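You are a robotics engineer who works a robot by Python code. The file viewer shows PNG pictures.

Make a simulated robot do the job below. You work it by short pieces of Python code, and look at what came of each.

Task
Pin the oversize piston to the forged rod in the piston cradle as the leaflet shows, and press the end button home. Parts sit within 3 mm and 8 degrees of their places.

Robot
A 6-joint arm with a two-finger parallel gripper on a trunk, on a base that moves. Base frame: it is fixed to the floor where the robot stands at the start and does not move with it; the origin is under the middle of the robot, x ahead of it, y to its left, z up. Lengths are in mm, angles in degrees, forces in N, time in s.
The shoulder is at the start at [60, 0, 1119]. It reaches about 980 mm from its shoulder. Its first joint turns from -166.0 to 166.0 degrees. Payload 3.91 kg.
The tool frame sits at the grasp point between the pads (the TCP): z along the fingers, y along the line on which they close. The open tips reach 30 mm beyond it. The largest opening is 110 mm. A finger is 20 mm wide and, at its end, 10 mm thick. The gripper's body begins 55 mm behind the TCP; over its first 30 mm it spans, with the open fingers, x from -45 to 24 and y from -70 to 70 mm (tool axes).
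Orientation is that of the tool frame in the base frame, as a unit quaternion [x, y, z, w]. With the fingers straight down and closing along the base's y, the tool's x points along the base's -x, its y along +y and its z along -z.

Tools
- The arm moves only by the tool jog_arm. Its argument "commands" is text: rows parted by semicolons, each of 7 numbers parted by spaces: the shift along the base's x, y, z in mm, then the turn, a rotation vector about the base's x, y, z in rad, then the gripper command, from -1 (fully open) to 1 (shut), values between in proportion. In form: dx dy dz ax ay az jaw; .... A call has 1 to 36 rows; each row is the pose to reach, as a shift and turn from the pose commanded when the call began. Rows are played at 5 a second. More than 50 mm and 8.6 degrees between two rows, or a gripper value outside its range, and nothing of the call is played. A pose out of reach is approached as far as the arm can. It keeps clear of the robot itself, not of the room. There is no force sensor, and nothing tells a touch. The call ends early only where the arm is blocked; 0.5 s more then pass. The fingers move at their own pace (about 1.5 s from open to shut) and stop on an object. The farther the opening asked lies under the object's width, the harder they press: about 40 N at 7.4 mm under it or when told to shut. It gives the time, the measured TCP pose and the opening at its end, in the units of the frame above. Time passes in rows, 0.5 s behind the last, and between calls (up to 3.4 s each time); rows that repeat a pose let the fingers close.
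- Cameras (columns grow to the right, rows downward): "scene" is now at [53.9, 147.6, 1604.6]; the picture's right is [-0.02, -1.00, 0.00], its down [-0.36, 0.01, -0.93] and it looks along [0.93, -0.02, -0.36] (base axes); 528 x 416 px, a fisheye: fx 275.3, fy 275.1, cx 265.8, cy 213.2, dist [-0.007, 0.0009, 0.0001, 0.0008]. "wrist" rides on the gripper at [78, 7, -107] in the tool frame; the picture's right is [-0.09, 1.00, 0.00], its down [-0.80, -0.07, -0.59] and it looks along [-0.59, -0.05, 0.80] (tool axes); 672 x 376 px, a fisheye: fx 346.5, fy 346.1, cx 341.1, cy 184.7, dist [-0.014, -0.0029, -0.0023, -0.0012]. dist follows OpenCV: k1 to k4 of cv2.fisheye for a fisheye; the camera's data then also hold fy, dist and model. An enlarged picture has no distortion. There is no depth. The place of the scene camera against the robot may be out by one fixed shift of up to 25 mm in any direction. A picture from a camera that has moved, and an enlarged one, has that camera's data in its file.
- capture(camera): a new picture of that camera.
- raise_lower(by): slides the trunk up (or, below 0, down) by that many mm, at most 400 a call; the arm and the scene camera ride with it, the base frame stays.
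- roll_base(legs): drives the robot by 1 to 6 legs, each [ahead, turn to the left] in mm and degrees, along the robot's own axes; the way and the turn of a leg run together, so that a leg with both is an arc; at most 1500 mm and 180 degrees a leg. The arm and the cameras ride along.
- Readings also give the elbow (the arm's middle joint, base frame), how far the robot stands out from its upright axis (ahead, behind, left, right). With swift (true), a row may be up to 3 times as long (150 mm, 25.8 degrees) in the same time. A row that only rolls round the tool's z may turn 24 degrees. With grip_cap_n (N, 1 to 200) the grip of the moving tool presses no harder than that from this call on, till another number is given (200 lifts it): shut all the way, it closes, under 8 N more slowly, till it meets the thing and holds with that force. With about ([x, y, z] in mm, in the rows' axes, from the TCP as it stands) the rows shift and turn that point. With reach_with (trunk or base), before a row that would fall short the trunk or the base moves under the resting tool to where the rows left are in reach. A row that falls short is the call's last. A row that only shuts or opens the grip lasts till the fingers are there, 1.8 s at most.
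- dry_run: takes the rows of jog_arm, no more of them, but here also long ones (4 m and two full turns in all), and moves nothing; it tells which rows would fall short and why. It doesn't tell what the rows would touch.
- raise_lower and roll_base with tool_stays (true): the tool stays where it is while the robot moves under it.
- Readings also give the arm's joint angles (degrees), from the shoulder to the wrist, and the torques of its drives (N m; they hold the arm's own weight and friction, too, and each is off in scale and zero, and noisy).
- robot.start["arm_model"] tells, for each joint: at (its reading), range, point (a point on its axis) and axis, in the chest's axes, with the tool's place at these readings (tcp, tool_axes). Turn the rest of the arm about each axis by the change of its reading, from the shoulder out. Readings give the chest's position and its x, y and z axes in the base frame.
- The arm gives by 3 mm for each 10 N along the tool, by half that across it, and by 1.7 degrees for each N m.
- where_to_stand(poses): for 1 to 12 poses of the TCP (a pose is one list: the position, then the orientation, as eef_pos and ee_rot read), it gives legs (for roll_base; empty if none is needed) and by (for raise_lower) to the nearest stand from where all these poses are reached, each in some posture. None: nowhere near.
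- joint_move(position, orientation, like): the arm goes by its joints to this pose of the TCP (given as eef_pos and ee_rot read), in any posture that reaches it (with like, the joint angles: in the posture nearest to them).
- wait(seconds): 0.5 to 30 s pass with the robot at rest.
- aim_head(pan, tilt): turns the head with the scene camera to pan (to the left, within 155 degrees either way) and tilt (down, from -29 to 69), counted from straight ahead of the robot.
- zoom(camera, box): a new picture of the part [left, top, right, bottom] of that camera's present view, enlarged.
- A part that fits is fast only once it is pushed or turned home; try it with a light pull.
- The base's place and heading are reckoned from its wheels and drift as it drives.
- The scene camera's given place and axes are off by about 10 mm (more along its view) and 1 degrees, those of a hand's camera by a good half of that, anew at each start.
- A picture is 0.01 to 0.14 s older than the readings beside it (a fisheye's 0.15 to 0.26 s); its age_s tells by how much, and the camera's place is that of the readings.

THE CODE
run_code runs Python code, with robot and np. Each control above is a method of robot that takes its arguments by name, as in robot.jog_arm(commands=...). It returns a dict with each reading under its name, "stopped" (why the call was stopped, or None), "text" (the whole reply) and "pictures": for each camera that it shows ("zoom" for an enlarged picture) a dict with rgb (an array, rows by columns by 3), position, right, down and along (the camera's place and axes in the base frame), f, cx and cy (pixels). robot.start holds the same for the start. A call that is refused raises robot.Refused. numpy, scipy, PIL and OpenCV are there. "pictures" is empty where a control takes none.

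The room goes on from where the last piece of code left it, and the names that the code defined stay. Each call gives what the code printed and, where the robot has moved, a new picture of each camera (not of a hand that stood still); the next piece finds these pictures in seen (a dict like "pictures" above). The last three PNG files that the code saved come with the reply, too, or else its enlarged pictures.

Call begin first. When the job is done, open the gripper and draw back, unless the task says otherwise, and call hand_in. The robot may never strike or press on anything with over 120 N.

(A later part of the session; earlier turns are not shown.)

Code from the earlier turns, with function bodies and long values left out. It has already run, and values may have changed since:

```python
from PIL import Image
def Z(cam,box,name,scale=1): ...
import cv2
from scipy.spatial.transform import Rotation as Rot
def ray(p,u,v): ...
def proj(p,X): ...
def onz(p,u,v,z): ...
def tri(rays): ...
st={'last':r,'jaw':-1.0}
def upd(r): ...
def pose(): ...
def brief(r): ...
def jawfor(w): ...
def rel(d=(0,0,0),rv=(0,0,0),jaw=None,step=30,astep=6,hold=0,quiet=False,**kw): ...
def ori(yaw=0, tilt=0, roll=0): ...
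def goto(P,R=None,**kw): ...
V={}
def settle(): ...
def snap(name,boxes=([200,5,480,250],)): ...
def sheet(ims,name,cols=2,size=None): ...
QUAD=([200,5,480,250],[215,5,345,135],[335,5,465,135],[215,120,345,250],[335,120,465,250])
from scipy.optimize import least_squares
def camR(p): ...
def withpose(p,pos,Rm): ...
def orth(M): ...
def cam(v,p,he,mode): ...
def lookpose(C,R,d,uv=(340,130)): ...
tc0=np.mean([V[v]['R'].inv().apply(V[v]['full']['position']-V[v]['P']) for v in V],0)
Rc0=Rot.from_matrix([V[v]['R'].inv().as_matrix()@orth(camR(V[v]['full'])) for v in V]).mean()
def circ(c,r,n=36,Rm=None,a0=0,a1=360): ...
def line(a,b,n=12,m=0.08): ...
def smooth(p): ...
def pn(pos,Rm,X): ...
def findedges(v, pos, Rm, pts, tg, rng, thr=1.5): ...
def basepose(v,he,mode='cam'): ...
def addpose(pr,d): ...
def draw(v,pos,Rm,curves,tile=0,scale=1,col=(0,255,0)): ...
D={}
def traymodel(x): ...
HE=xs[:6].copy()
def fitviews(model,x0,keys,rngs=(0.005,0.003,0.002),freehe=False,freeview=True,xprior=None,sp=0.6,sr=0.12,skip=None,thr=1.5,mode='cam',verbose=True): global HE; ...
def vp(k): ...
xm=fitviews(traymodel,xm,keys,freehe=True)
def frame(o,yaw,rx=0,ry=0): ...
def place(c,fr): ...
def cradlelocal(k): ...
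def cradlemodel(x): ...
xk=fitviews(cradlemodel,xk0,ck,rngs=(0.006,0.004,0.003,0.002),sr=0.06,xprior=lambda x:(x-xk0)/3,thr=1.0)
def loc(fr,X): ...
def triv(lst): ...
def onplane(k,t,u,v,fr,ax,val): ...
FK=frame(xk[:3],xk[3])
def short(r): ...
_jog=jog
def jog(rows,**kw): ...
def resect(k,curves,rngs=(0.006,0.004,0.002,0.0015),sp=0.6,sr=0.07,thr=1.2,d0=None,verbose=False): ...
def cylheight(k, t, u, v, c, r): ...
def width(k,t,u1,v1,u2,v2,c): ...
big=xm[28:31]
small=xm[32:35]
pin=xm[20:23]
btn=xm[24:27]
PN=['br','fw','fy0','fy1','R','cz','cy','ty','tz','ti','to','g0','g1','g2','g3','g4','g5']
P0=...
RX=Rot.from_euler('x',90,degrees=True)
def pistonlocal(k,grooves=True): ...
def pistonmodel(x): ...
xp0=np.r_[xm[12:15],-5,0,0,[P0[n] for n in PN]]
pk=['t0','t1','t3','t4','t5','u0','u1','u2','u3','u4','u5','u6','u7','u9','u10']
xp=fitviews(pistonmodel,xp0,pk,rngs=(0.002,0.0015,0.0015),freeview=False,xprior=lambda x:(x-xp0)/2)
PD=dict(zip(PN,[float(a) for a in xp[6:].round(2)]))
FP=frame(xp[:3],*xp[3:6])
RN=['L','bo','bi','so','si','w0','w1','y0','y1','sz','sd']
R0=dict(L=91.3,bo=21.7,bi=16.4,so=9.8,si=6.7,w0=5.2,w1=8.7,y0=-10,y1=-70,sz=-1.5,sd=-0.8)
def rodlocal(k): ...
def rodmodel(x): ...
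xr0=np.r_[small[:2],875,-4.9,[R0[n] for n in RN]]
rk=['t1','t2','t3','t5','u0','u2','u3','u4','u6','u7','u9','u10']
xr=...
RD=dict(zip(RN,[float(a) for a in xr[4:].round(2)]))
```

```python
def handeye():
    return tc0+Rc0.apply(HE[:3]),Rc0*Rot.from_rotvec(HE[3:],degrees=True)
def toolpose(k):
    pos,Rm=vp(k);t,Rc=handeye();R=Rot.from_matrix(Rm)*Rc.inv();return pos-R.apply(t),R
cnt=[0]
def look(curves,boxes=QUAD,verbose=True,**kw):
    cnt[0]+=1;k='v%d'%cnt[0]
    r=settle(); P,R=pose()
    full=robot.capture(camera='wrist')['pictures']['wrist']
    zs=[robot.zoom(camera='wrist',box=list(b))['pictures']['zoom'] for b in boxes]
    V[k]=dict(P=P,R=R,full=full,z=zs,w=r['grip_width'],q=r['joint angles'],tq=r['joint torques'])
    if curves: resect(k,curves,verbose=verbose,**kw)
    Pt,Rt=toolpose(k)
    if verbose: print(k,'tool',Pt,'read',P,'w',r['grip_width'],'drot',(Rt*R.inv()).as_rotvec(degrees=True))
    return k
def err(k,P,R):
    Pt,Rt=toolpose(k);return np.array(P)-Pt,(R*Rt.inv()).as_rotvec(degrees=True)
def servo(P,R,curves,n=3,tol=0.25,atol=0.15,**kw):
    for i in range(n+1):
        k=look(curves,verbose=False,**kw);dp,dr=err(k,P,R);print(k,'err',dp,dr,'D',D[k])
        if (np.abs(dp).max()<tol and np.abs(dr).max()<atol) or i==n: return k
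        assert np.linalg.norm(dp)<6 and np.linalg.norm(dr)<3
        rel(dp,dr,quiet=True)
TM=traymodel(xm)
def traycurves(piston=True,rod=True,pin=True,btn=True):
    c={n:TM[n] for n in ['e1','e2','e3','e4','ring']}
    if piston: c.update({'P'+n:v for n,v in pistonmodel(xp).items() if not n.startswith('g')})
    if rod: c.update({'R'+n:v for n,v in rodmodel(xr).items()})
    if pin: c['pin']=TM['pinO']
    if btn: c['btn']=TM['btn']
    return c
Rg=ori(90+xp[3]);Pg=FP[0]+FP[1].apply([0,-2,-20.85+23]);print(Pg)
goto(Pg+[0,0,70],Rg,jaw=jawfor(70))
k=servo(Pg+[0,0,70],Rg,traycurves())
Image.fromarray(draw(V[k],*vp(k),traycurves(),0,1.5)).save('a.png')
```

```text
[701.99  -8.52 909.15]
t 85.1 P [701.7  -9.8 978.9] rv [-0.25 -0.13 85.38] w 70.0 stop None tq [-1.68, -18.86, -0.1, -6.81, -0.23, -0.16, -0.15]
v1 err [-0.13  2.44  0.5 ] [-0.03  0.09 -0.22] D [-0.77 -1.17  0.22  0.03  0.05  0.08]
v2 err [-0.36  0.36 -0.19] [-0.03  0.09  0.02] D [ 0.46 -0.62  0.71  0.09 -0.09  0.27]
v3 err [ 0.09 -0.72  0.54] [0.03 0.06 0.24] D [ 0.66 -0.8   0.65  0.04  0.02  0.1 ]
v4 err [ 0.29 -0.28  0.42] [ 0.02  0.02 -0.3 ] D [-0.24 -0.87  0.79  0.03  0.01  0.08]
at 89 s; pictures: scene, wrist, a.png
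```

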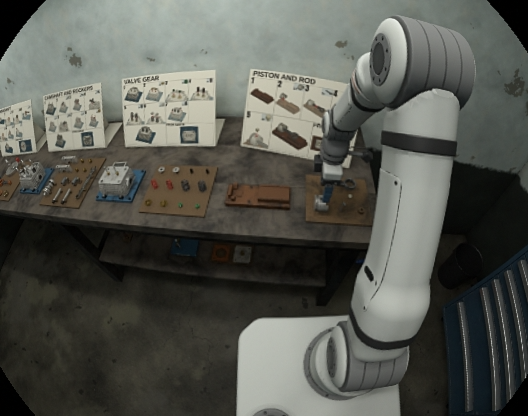

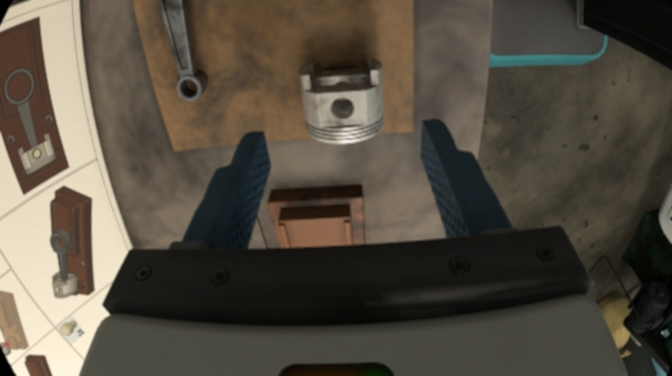

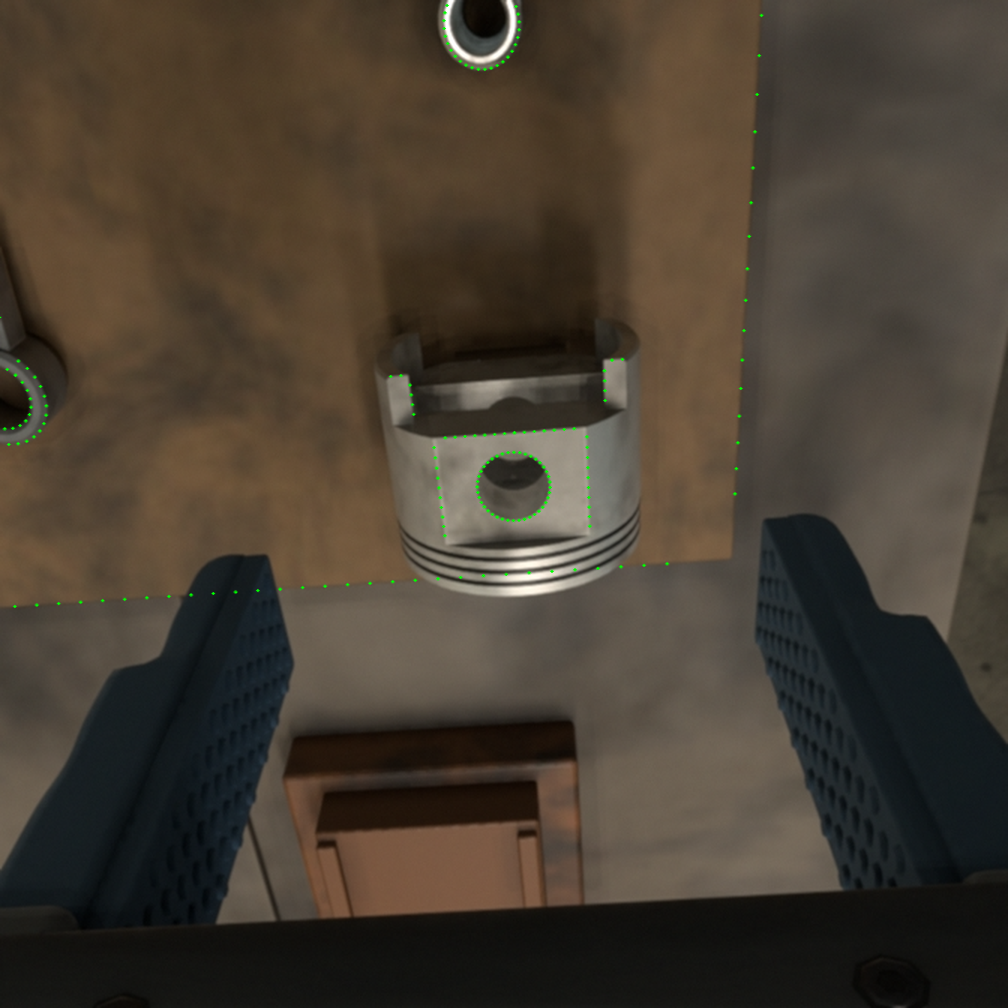

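```python
def toolcam(p):
    t,Rc=handeye();return withpose(p,t,Rc.as_matrix())
def tooldraw(k,tile,pts,scale=1.0,im=None):
    p=V[k]['z'][tile];uv=proj(toolcam(p),np.array(pts,float))
    if im is None: im=p['rgb'].copy()
    for u,w in uv: cv2.circle(im,(int(u*16),int(w*16)),32,(255,0,0),-1,cv2.LINE_AA,4)
    return im
def tips(w): return [[sx*10,sy*w/2,z] for sx in(-1,1) for sy in (-1,1) for z in (30,20,10,0)]
sheet([tooldraw(k,3,tips(70)),tooldraw(k,4,tips(70)),tooldraw('u4',3,tips(109.7)),tooldraw('u4',4,tips(109.7))],'a.png')
```

```text
at 89 s; pictures: a.png
```

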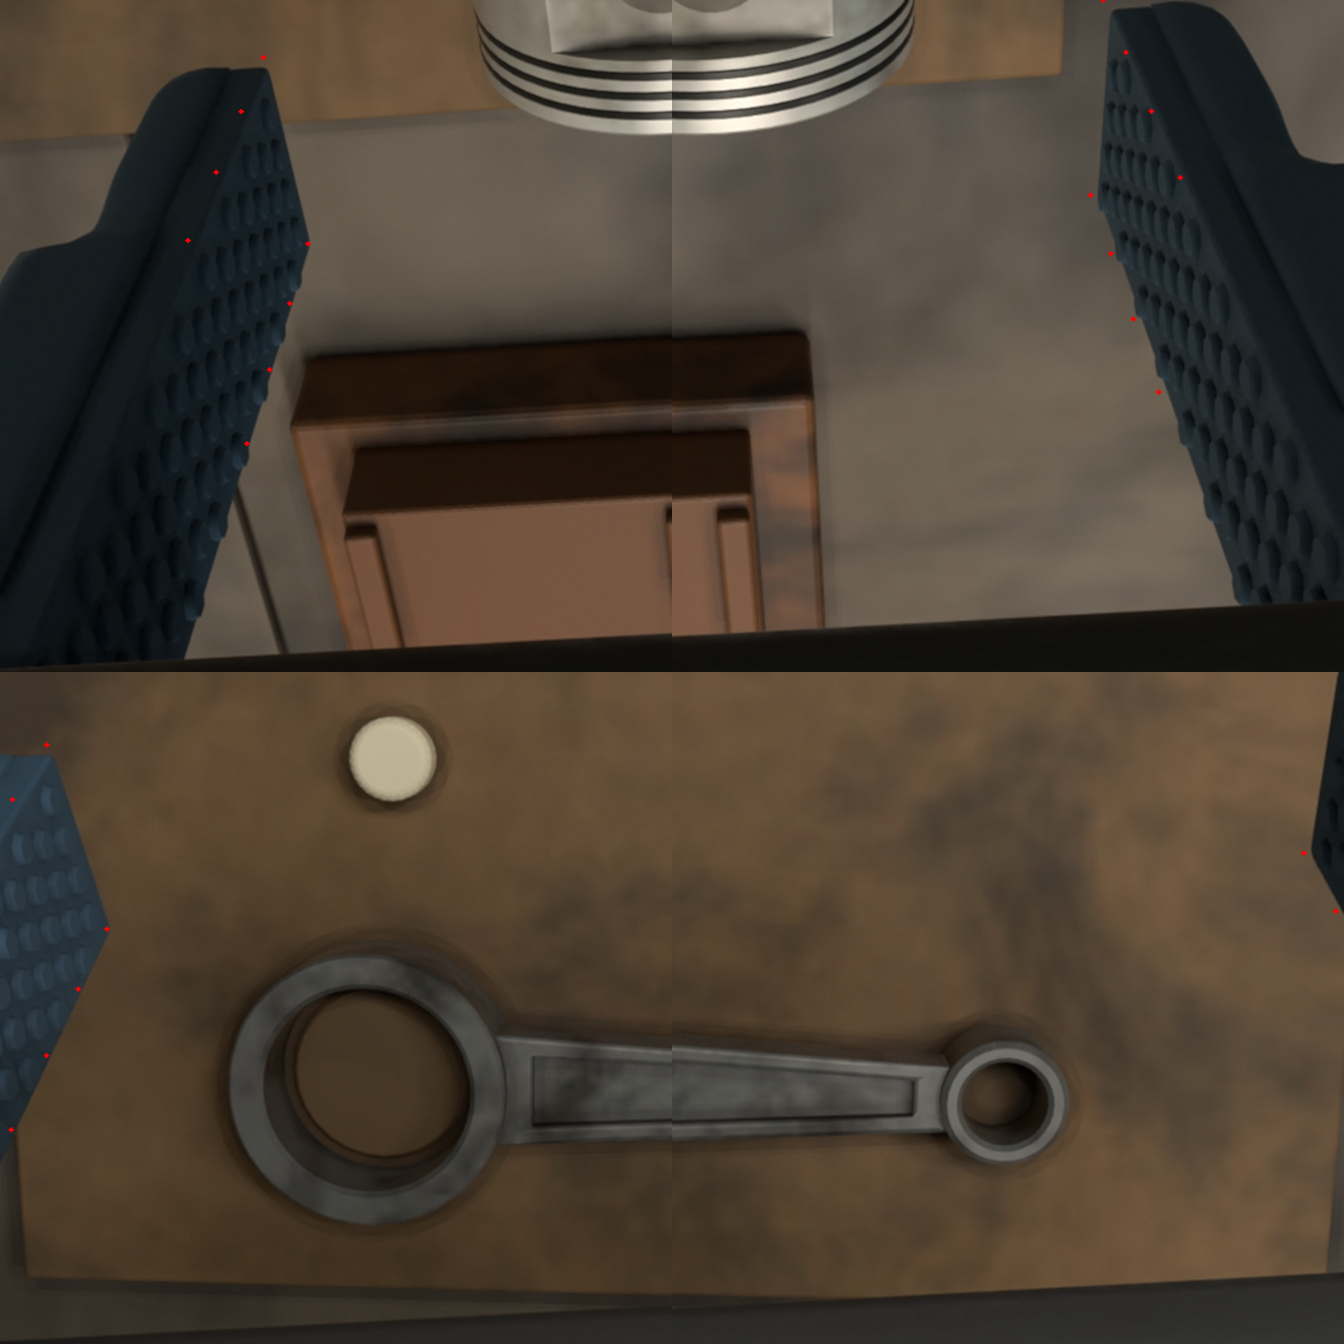

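```python
YOFF=0.4   # the fingers' middle lies at this y of the calibrated tool frame
Pg=FP[0]+FP[1].apply([0,-2,-20.85+23])-Rg.apply([0,YOFF,0])
dp,dr=err(k,Pg,Rg)
rel(dp+[0,0,20],dr,step=15)
rel([0,0,-20],step=7)
k=servo(Pg,Rg,traycurves(),n=2,tol=0.4,atol=0.3)
Image.fromarray(draw(V[k],*vp(k),traycurves(),0,1.5)).save('a.png')
```

```text
t 90.0 P [701.   -9.1 928.2] rv [-0.13  0.   84.73] w 70.0 stop None tq [-2.17, -21.02, 0.36, -4.93, -0.22, -0.14, -0.14]
t 91.0 P [699.9  -8.1 910.8] rv [-0.13  0.   84.73] w 70.0 stop None tq [-1.82, -20.26, 0.33, -5.32, -0.19, -0.03, -0.12]
v5 err [ 0.04  0.62 -1.53] [-0.03  0.05  0.35] D [ 0.69 -0.56  1.65 -0.01 -0.04 -0.06]
v6 err [-0.09 -1.35  2.07] [ 0.03 -0.1  -0.07] D [ 0.96 -0.18  0.47  0.09  0.06 -0.16]
v7 err [ 0.71  0.56 -2.24] [ 0.04  0.02 -0.2 ] D [ 0.62 -0.3   1.26  0.   -0.08  0.03]
at 94 s; pictures: scene, wrist, a.png
```

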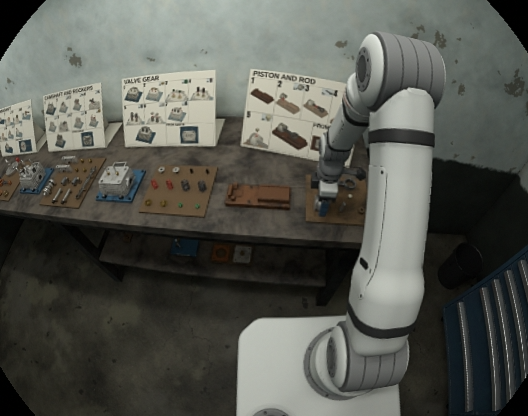

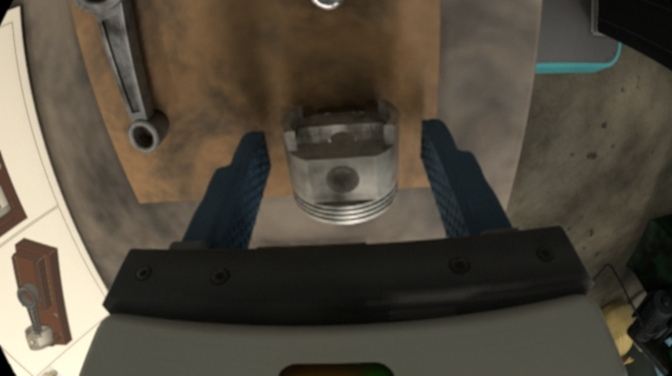

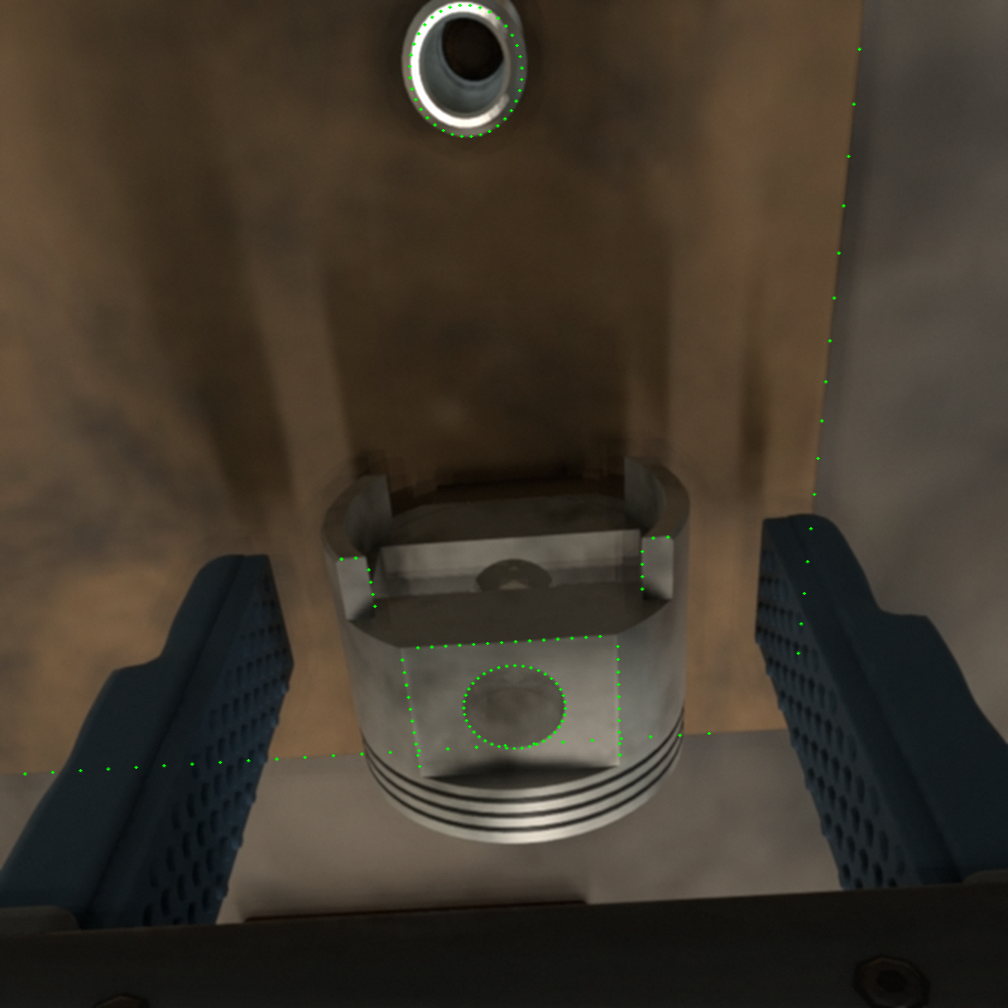

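```python
TC=traycurves();BX=([200,5,480,250],[275,95,405,225])
cmd=np.zeros(3)
def trial(d,**kw):
    global cmd
    r=rel(d,quiet=True,**kw);cmd=cmd+d
    k=look(TC,BX,verbose=False);P,R=toolpose(k)
    print(d,kw,'cmd',cmd,'true-cmd',P-Pg-cmd,'rot',(R*Rg.inv()).as_rotvec(degrees=True),'t',st['last']['clock'])
trial([0,0,0]);trial([0,0,0],hold=5);trial([0,0,0],hold=10)
trial([0,0,2],hold=5);trial([0,0,-2],hold=5);trial([0,0,2],step=0.3);trial([0,0,-2],step=0.3);trial([1,0,0],step=0.2);trial([-1,0,0],step=0.2);trial([0,1,0],step=0.2);trial([0,-1,0],step=0.2)
```

```text
[0, 0, 0] {} cmd [0. 0. 0.] true-cmd [-0.77 -0.54  2.21] rot [-0.02  0.06  0.21] t 94.6
[0, 0, 0] {'hold': 5} cmd [0. 0. 0.] true-cmd [-0.62 -0.54  2.  ] rot [-0.    0.05  0.2 ] t 96.4
[0, 0, 0] {'hold': 10} cmd [0. 0. 0.] true-cmd [-0.62 -0.54  2.  ] rot [-0.    0.04  0.19] t 99.2
[0, 0, 2] {'hold': 5} cmd [0. 0. 2.] true-cmd [-0.42  0.29  0.59] rot [0.06 0.17 0.01] t 101.0
[0, 0, -2] {'hold': 5} cmd [0. 0. 0.] true-cmd [ 0.69 -0.5   1.88] rot [-0.02  0.05  0.18] t 102.8
[0, 0, 2] {'step': 0.3} cmd [0. 0. 2.] true-cmd [-1.79  0.37  0.36] rot [-0.   -0.02  0.2 ] t 104.8
[0, 0, -2] {'step': 0.3} cmd [0. 0. 0.] true-cmd [ 0.02 -0.33  1.94] rot [-0.02  0.04  0.22] t 106.9
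[1, 0, 0] {'step': 0.2} cmd [1. 0. 0.] true-cmd [-0.84 -1.31  1.75] rot [-0.05  0.03  0.18] t 108.5
[-1, 0, 0] {'step': 0.2} cmd [0. 0. 0.] true-cmd [-0.61 -0.25  2.25] rot [-0.05  0.05  0.22] t 110.4
[0, 1, 0] {'step': 0.2} cmd [0. 1. 0.] true-cmd [-0.64 -1.27  2.23] rot [-0.02  0.05  0.22] t 112.0
[0, -1, 0] {'step': 0.2} cmd [0. 0. 0.] true-cmd [-0.36 -0.23  2.76] rot [-0.03  0.05  0.23] t 113.6
at 114 s; pictures: scene, wrist, 377_zoom.png, 381_zoom.png, 382_zoom.png
```

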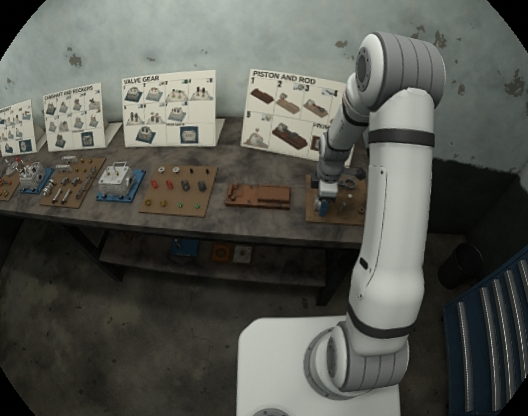

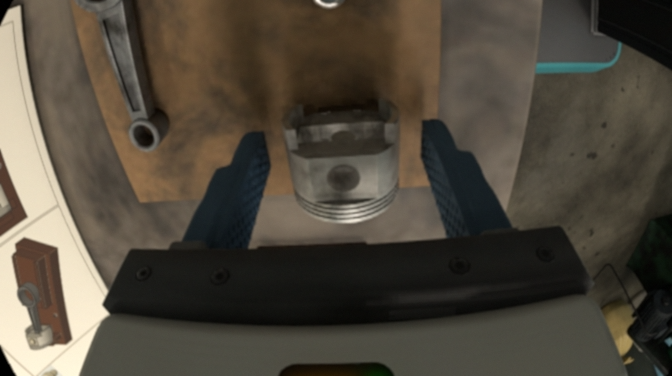

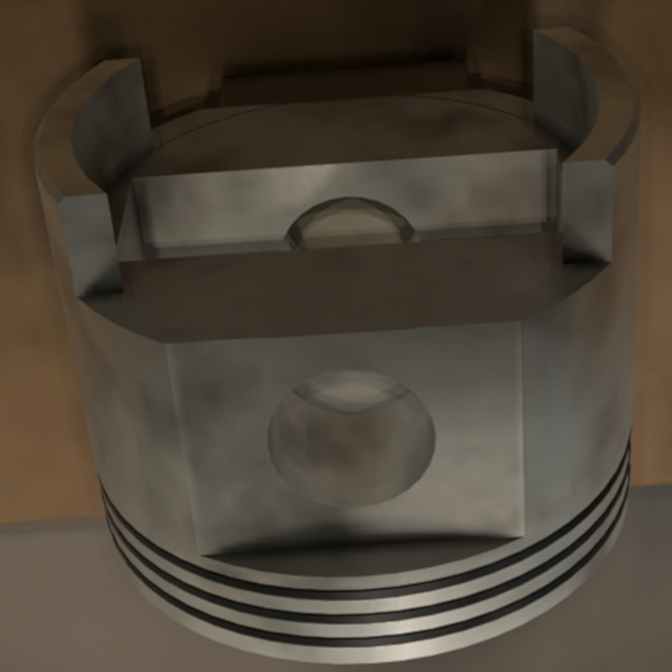

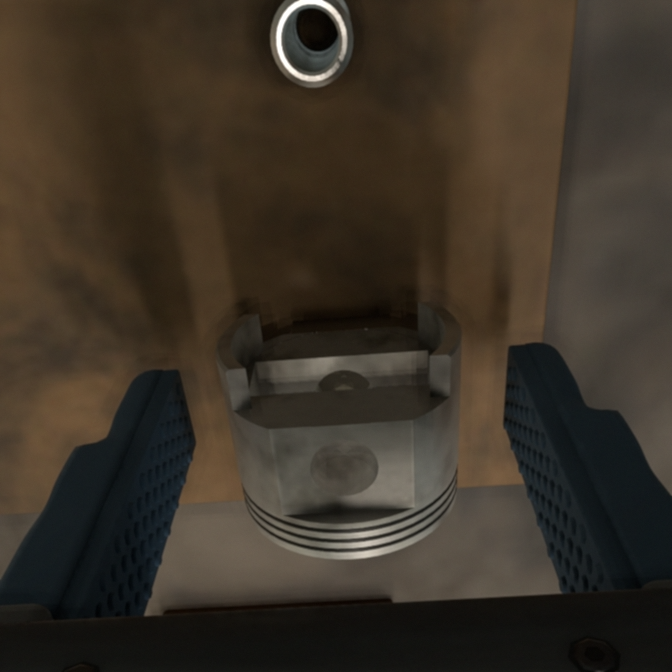

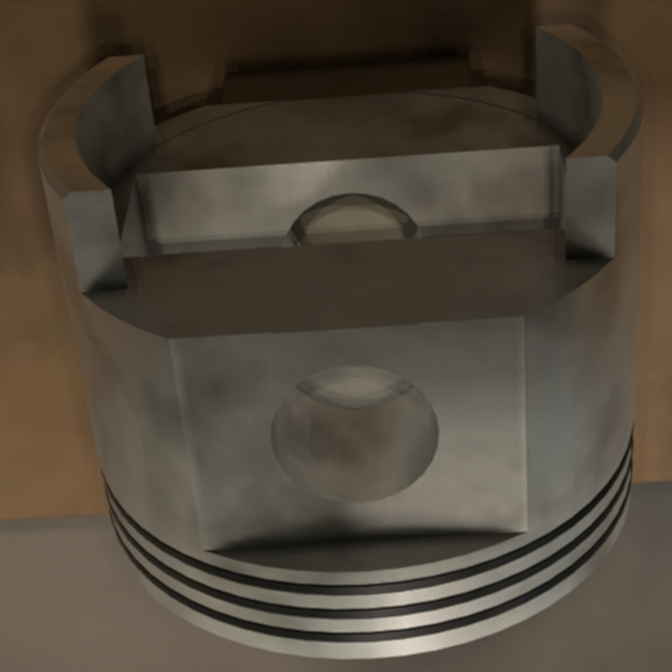

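```python
def one(im,name='a.png'): Image.fromarray(im).save(name)
trial([0,0,-3],step=1)
r=rel(jaw=1,grip_cap_n=30,hold=3)
k=look(traycurves(piston=False))
one(draw(V[k],*vp(k),traycurves(),0,1.5))
```

```text
[0, 0, -3] {'step': 1} cmd [ 0.  0. -3.] true-cmd [-0.55 -0.26  0.75] rot [0.09 0.18 0.03] t 115.0
t 116.8 P [700.6  -7.6 907.4] rv [ 0.13  0.25 85.22] w 49.3 stop None tq [-1.76, -21.5, 0.28, -5.32, -0.13, -0.17, -0.14]
v20 resect [ 0.27 -0.4   1.97 -0.03  0.13  0.03] n 38 med 0.45
v20 tool [702.64  -8.92 907.82] read [700.6  -7.6 907.4] w 49.3 drot [-0.07 -0.04  0.04]
at 117 s; pictures: scene, wrist, a.png
```

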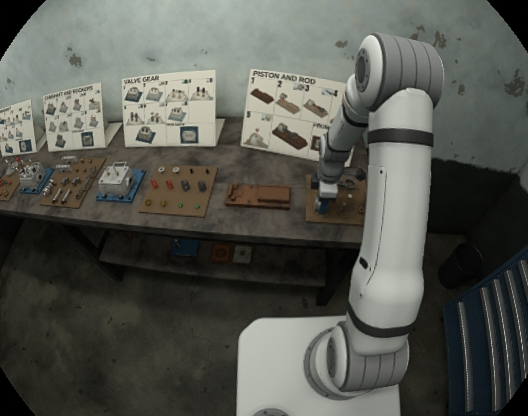

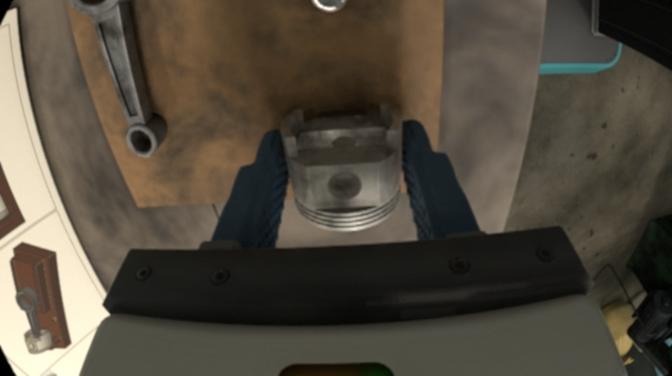

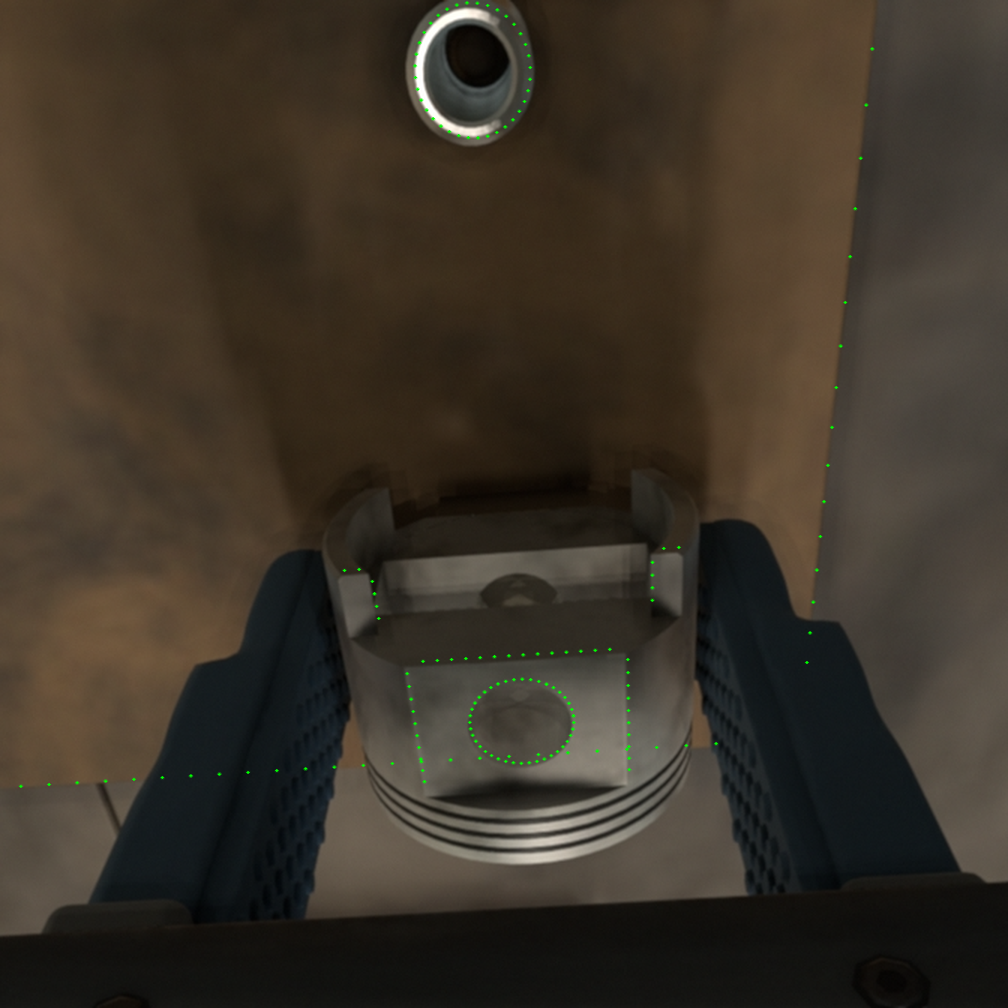

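```python
rel([0,0,15],step=5);rel([0,0,45],step=15)
def fitobj(k,local,fr0,rngs=(0.012,0.006,0.003,0.002),sp=3,sr=2,thr=1.0,tool=True,verbose=True):
    # pose of an object (local curves) in the tool frame (tool=True) or in the base
    v=V[k]
    if tool: t,Rc=handeye();cp=(t,Rc.as_matrix())
    else: cp=vp(k)
    pts=np.concatenate([c[0] for c in local.values()]);tg=np.concatenate([c[1] for c in local.values()])
    sp=np.ones(3)*sp;sr=np.ones(3)*sr
    def fr(d): return fr0[0]+fr0[1].apply(d[:3]),fr0[1]*Rot.from_rotvec(d[3:],degrees=True)
    d=np.zeros(6)
    for rng in rngs:
        o,Rm=fr(d);i,a,nr,g=findedges(v,*cp,Rm.apply(pts)+o,Rm.apply(tg),rng,thr)
        def res(d):
            o,Rm=fr(d);r=np.sum((pn(*cp,Rm.apply(pts[i])+o)-a)*nr,1)*1600/1.5
            return np.r_[np.sign(r)*np.sqrt(np.log1p(r*r)+1e-12),d[:3]/sp,d[3:]/sr]
        s=least_squares(res,d);d=s.x
    if verbose: print('fitobj',d,'n',len(i),'med',np.median(np.abs(s.fun)).round(2))
    return fr(d)
def compose(a,b): return a[0]+a[1].apply(b[0]),a[1]*b[1]
def inv(a): return -a[1].inv().apply(a[0]),a[1].inv()
def tcam(): t,Rc=handeye();return t,Rc.as_matrix()
H0=compose(inv(toolpose('v20')),FP)
KM=cradlemodel(xk)
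target=compose(FK,(np.array([0,0.3,41.7]),Rot.identity()))
Tt=compose(target,inv(H0));print(Tt[0])
goto(Tt[0]+[0,0,45],Tt[1])
k=look(KM,QUAD+([275,105,405,235],))
PL=pistonlocal(PD);PLn={n:c for n,c in PL.items() if not n.startswith('g')}
H=fitobj(k,PLn,H0);H=fitobj(k,PL,H,rngs=(0.002,0.002))
print(H[0],H[1].as_rotvec(degrees=True))
sheet([draw(V[k],*vp(k),KM,0),draw(V[k],*tcam(),place(PL,H),5)],'a.png')
```

```text
t 118.3 P [700.6  -8.  923.6] rv [ 0.    0.13 85.22] w 49.3 stop None tq [-1.51, -21.44, 0.15, -5.34, -0.2, -0.12, -0.22]
t 119.5 P [702.   -8.3 968.6] rv [ 0.13  0.25 85.22] w 49.3 stop None tq [-1.17, -20.64, 0.21, -6.11, -0.13, -0.12, -0.14]
[754.16 247.39 914.71]
t 121.8 P [752.4 248.1 960.5] rv [ 0.    0.38 85.22] w 49.3 stop None tq [-2.22, -25.03, 0.04, -7.01, -0.14, -0.18, -0.16]
v21 resect [ 0.46 -0.08 -0.34 -0.05 -0.03  0.02] n 91 med 0.32
v21 tool [753.01 247.59 958.59] read [752.7 248.1 960. ] w 49.3 drot [-0.02 -0.15 -0.02]
fitobj [ 0.21  0.66  0.15 -0.42  0.13  0.04] n 86 med 0.21
fitobj [-0.    0.    0.02  0.27 -0.03 -0.01] n 182 med 0.15
[-3.01  0.46  0.63] [-127.38  127.02   -0.05]
at 122 s; pictures: scene, wrist, a.png
```

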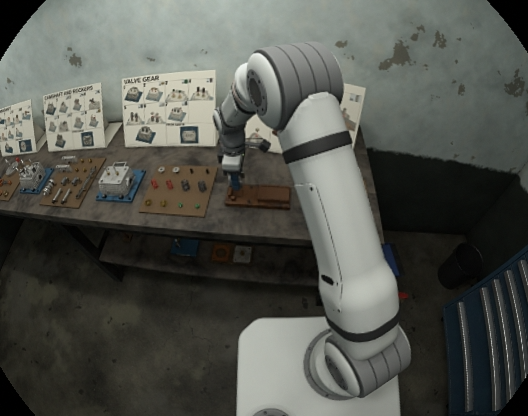

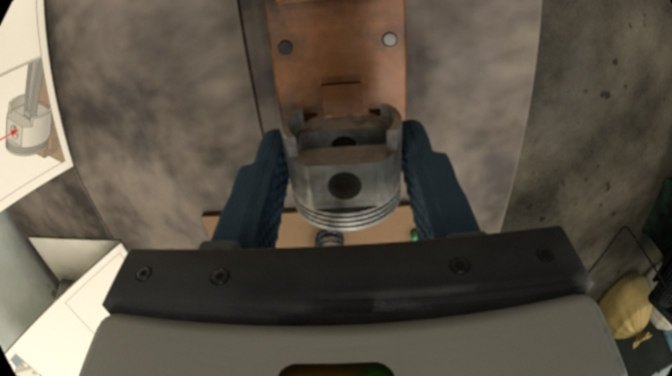

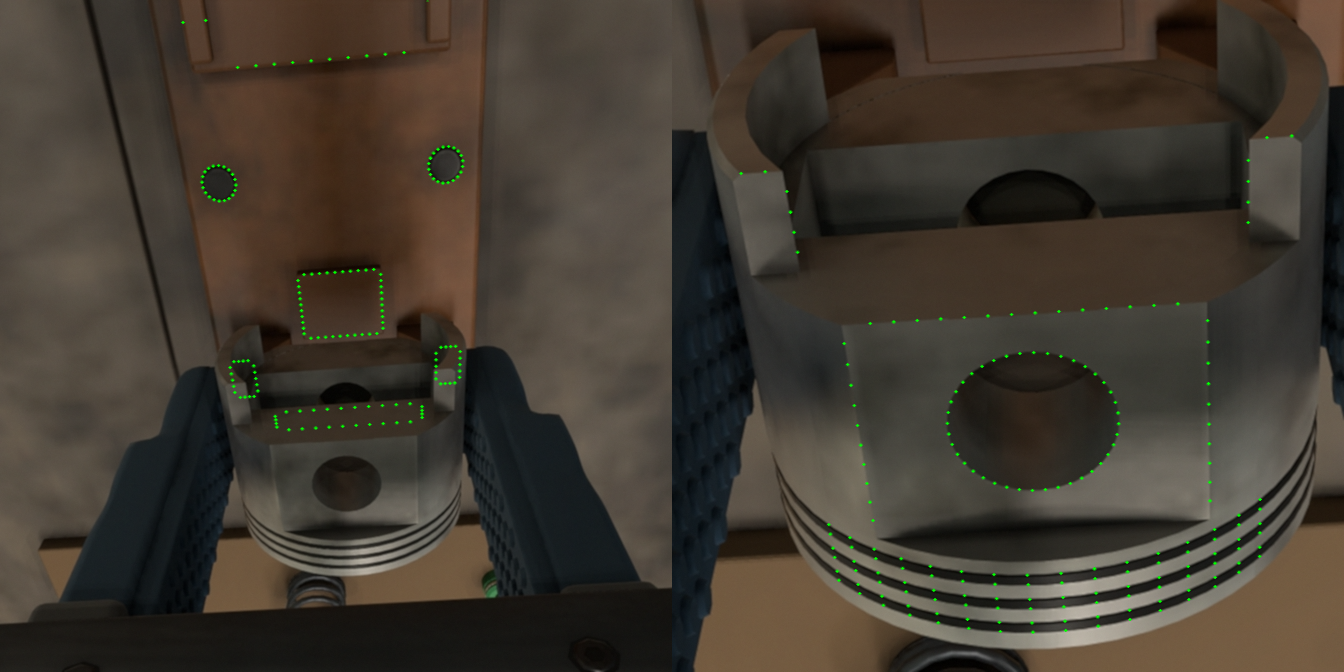

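```python
KV={n:c for n,c in KM.items() if n in('s-1','s1','bed','ro-1','ro1','ri-1','ri1','p1','p3','p4')}
KV2={n:c for n,c in KV.items() if n not in ('p3','p4','p1')}
def inK(fr):
    o,Rm=compose(inv(FK),fr);return o,Rm.as_rotvec(degrees=True)
def held(k,H): return compose(toolpose(k),H)
def moveheld(k,H,tgtK,gain=1,**kw):
    Tt=compose(compose(FK,tgtK),inv(H));dp,dr=err(k,*Tt);return rel(dp*gain,dr*gain,**kw)
I3=Rot.identity()
BXk=([200,5,480,250],[255,0,345,90],[345,0,435,90],[275,105,405,235])
moveheld(k,H,(np.array([0,0,41.7+20]),I3),step=8,hold=4)
k=look(KV,BXk);print(inK(held(k,H)))
moveheld(k,H,(np.array([0,0,41.7+8]),I3),step=4,hold=4)
k=look(KV2,BXk);print(inK(held(k,H)))
sheet([draw(V[k],*vp(k),KM,0),draw(V[k],*tcam(),place(PL,H),3)],'a.png')
```

```text
t 123.9 P [754.6 246.2 933.7] rv [ 0.13  0.25 85.22] w 49.3 stop None tq [-1.9, -26.14, 0.31, -7.12, -0.12, -0.01, -0.15]
v22 resect [ 0.09 -0.81 -0.19 -0.03 -0.    0.01] n 31 med 0.39
v22 tool [755.14 246.27 933.86] read [754.7 246.2 933.8] w 49.3 drot [-0.01 -0.03  0.03]
(array([ 1.28, -0.06, 61.03]), array([ 0.01, -0.  ,  0.07]))
t 125.9 P [751.9 245.2 922.8] rv [ 0.13  0.25 85.22] w 49.3 stop None tq [-1.73, -26.25, 0.57, -6.82, -0.13, -0.07, -0.15]
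v23 resect [-0.28 -1.37  0.94 -0.08  0.04 -0.03] n 54 med 0.39
v23 tool [752.74 244.92 922.72] read [751.9 245.2 922.8] w 49.3 drot [-0.19 -0.03  0.13]
(array([-0.99, -1.62, 49.89]), array([-0.17,  0.14,  0.16]))
at 126 s; pictures: scene, wrist, a.png
```

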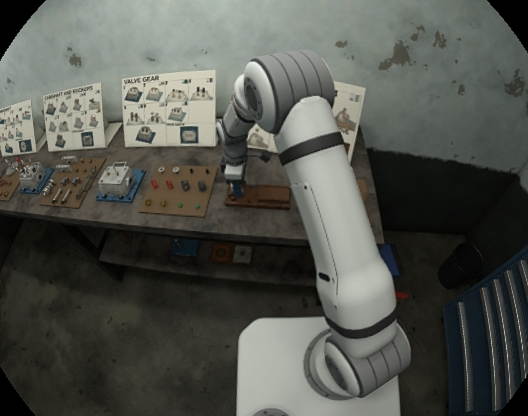

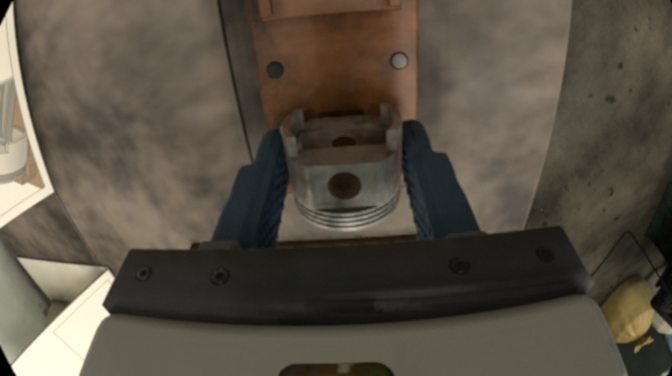

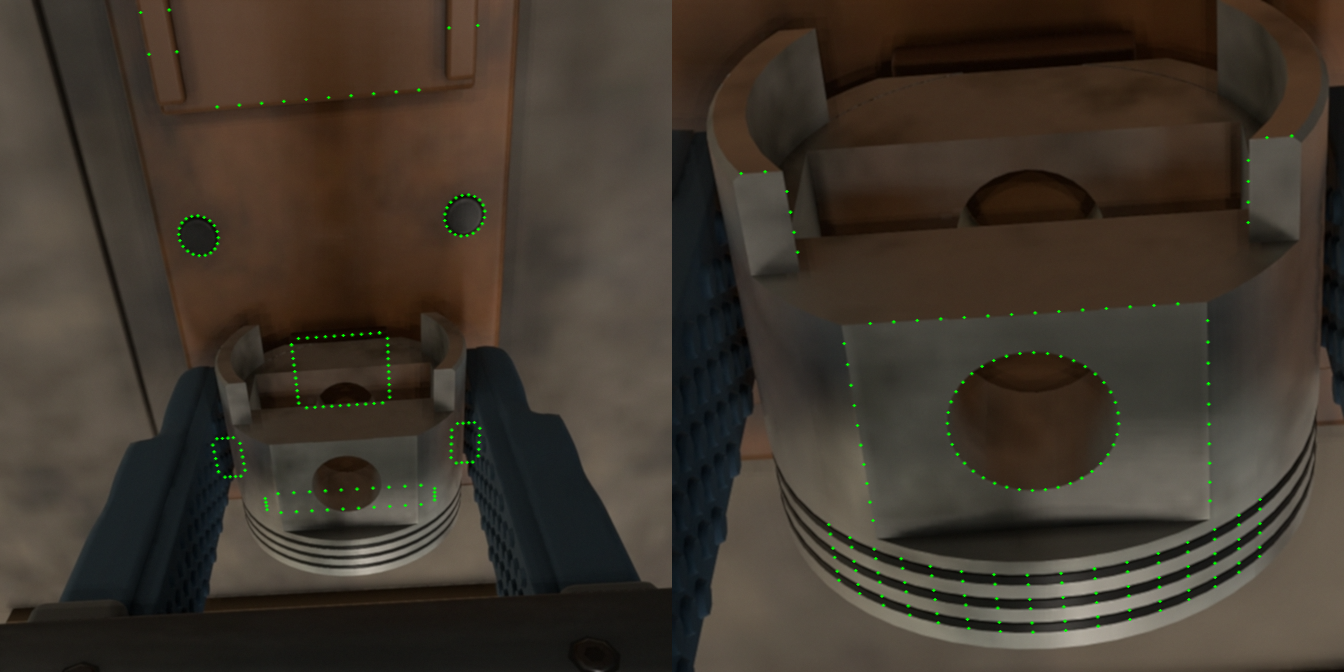

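```python
def stepK(d,**kw): return rel(FK[1].apply(d),**kw)
stepK([0.6,1.5,-2],step=1,hold=4)
k=look(KV2,BXk);print(inK(held(k,H)))
```

```text
t 127.9 P [753.3 248.5 921.5] rv [ 0.13  0.25 85.22] w 49.3 stop None tq [-1.82, -25.8, -0.03, -7.26, -0.19, -0.11, -0.14]
v24 resect [ 0.07 -1.4   1.45 -0.08 -0.   -0.05] n 51 med 0.52
v24 tool [753.76 246.31 920.81] read [753.2 248.4 921.5] w 49.3 drot [-0.17 -0.23  0.06]
(array([-0.09, -0.15, 47.97]), array([-0.14, -0.06,  0.09]))
at 128 s; pictures: scene, wrist, 429_zoom.png, 430_zoom.png, 431_zoom.png
```

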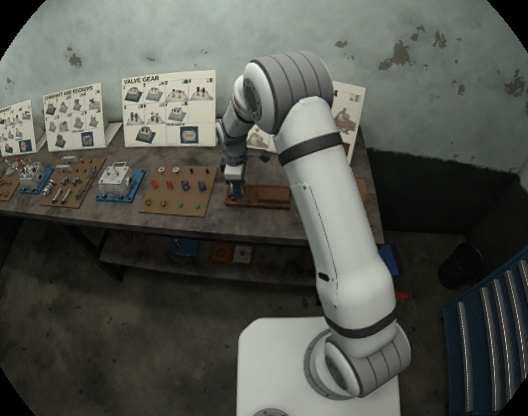

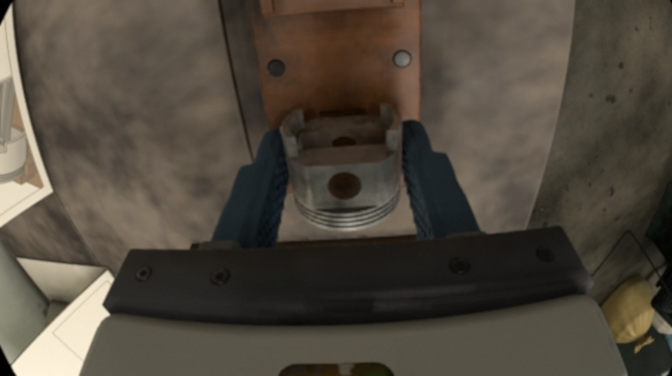

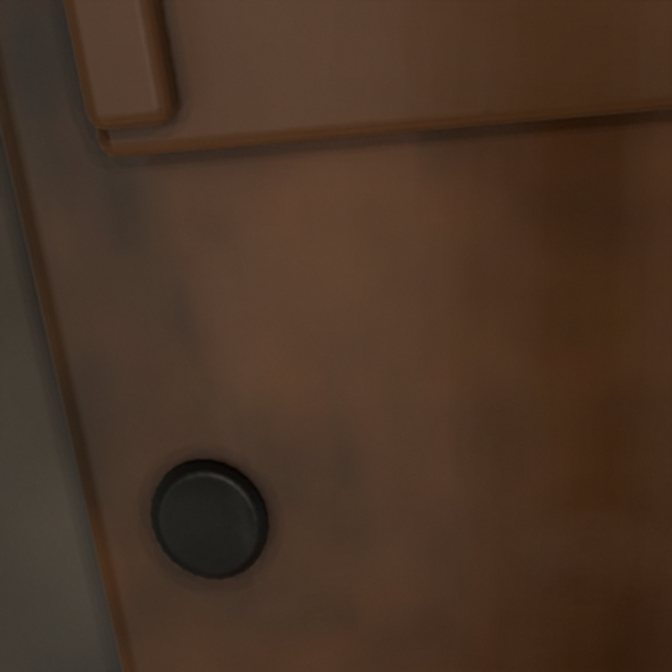

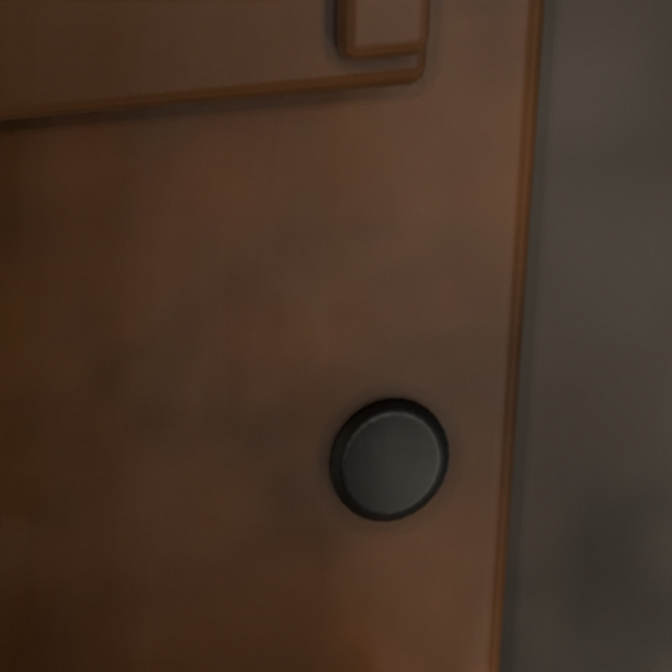

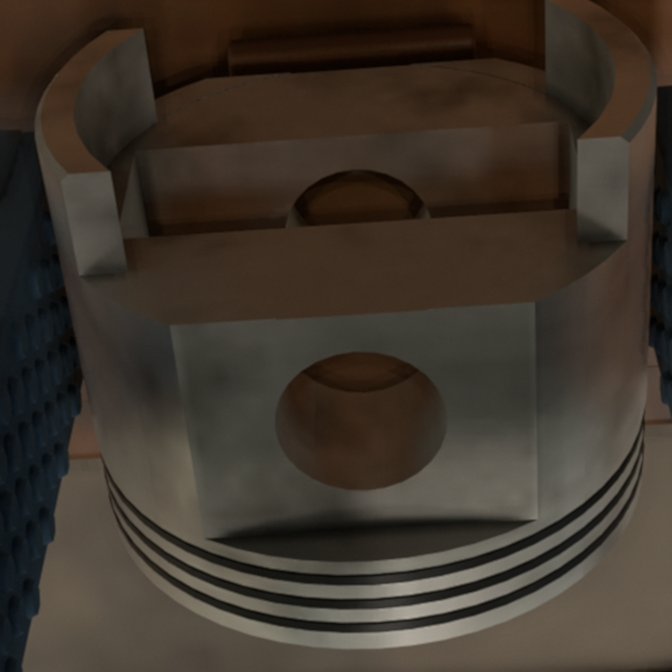

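```python
BXk=([200,5,480,250],[255,0,345,90],[345,0,435,90],[275,105,405,235])
stepK([0,0.4,-4],step=1,hold=3)
k=look(KV2,BXk);print(inK(held(k,H)))
stepK([0,0,-3.5],step=0.7,hold=3)
k=look(KV2,BXk);H2=fitobj(k,PL,H,rngs=(0.004,0.002));print(inK(held(k,H2)))
sheet([draw(V[k],*vp(k),KM,0),draw(V[k],*tcam(),place(PL,H2),3)],'a.png')
```

```text
t 130.1 P [754.8 248.  917.2] rv [ 0.13  0.25 85.22] w 49.3 stop None tq [-2.21, -26.28, 0.52, -7.62, -0.11, -0.19, -0.13]
v25 resect [ 0.09 -0.77  0.06 -0.09 -0.   -0.02] n 51 med 0.48
v25 tool [754.57 247.34 916.91] read [754.8 248.  917.2] w 49.3 drot [-0.17 -0.19  0.01]
(array([ 0.62,  0.95, 44.07]), array([-0.14, -0.01,  0.05]))
t 132.5 P [753.4 249.2 915.2] rv [ 0.13  0.25 85.22] w 49.3 stop None tq [-1.54, -24.31, 0.37, -6.55, -0.16, -0.36, -0.15]
v26 resect [-0.36 -0.3   0.82 -0.05  0.01  0.03] n 49 med 0.47
v26 tool [754.1  247.22 915.18] read [753.4 249.2 915.2] w 49.3 drot [ 0.01 -0.13  0.02]
fitobj [-0.   -0.    0.   -0.02  0.01  0.01] n 182 med 0.16
(array([ 0.16,  0.79, 42.36]), array([0.01, 0.06, 0.07]))
at 133 s; pictures: scene, wrist, a.png
```

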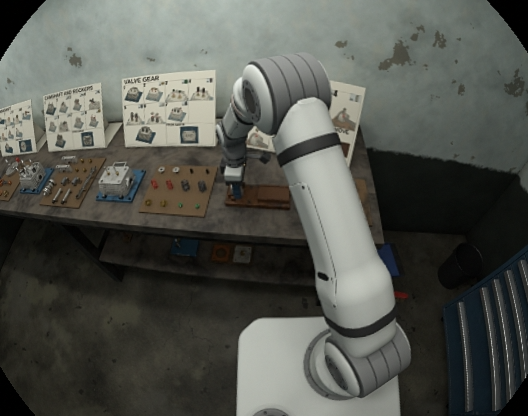

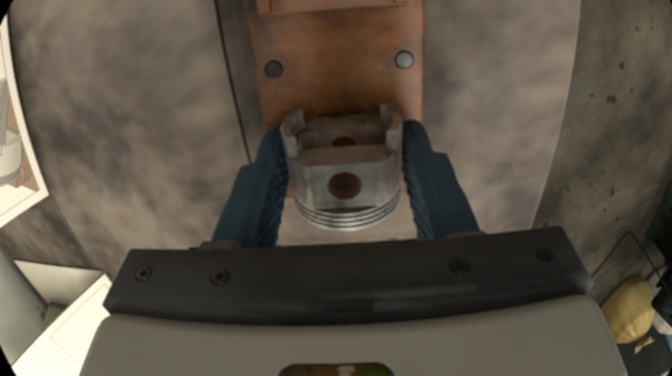

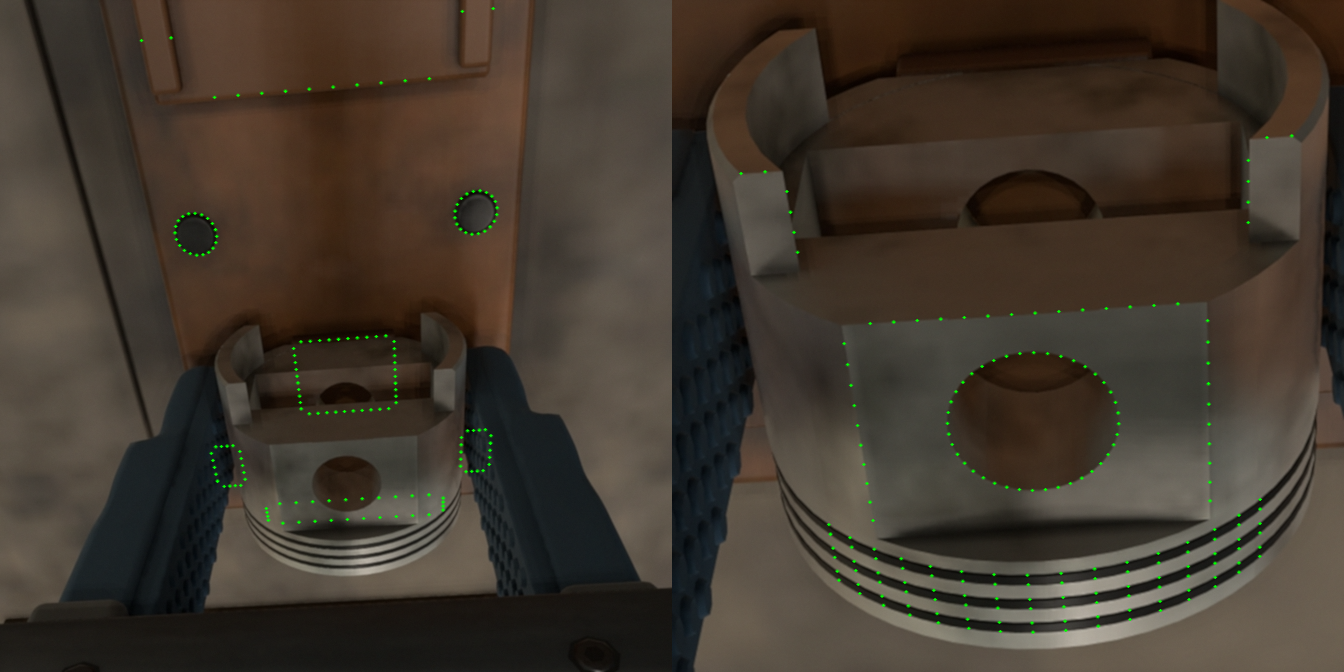

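```python
rel(jaw=jawfor(66),hold=3)
rel([0,0,30],step=8);rel([0,0,30],step=15,jaw=-1)
KA={n:c for n,c in KM.items() if n in('s-1','s1','bed','ro-1','ro1','ri-1','ri1')}
newk=[]
for y,t,ro,C,d in [(85,15,0,[750,225,890],215),(40,10,0,[750,225,890],225),(-5,20,0,[750,215,890],225),(-60,15,0,[750,225,890],225)]:
    R=ori(y,t,ro);P=lookpose(C,R,d);assert P[2]>970
    goto(P,R,quiet=True);newk.append(look(KA))
for k in newk:
    f=fitobj(k,PLn,compose(FK,(np.array([0,0.5,41.7]),I3)),tool=False,verbose=False);f=fitobj(k,PL,f,rngs=(0.002,0.002),tool=False,verbose=False);print(k,inK(f))
sheet([draw(V[k],*vp(k),{**KM,**place(PL,f)},0) for k in newk],'a.png')
```

```text
t 134.2 P [753.8 248.4 913.4] rv [ 0.13  0.25 85.22] w 66.2 stop None tq [-1.79, -25.89, 0.04, -7.08, -0.2, -0.11, -0.16]
t 135.4 P [755.1 247.6 943.3] rv [ 0.13  0.25 85.22] w 66.2 stop None tq [-1.49, -25.2, -0.05, -7.67, -0.2, 0.04, -0.14]
t 136.3 P [753.6 247.  975.4] rv [ 0.13  0.25 85.22] w 109.6 stop None tq [-1.57, -24.8, 0.08, -7.51, -0.19, -0.04, -0.17]
v27 resect [ 0.04 -0.33 -0.02 -0.05  0.07  0.05] n 72 med 0.53
v27 tool [748.64 225.83 974.45] read [747.8 225.4 975. ] w 109.6 drot [-0.13  0.05  0.12]
v28 resect [ 0.06 -0.46  0.65 -0.07  0.02  0.11] n 84 med 0.59
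v28 tool [740.6  222.26 984.49] read [740.7 223.  985.6] w 109.6 drot [-0.01 -0.07  0.04]
v29 resect [ 0.63 -1.06  0.87 -0.06 -0.06 -0.06] n 77 med 0.42
v29 tool [756.72 216.41 985.4 ] read [758.3 216.1 985. ] w 109.6 drot [ 0.07 -0.09 -0.11]
v30 resect [-0.55 -0.29  0.15 -0.02  0.   -0.08] n 88 med 0.25
v30 tool [751.01 229.07 985.1 ] read [753.6 229.4 985.2] w 109.6 drot [-0.16 -0.09 -0.05]
v27 (array([ 0.22,  0.94, 42.31]), array([0.13, 0.1 , 0.25]))
v28 (array([ 0.19,  0.95, 42.07]), array([-0.01,  0.16,  0.18]))
v29 (array([ 0.02,  0.79, 43.37]), array([0.06, 0.16, 0.04]))
v30 (array([-0.02,  0.89, 43.03]), array([ 0.1 ,  0.01, -0.  ]))
at 146 s; pictures: scene, wrist, a.png
```

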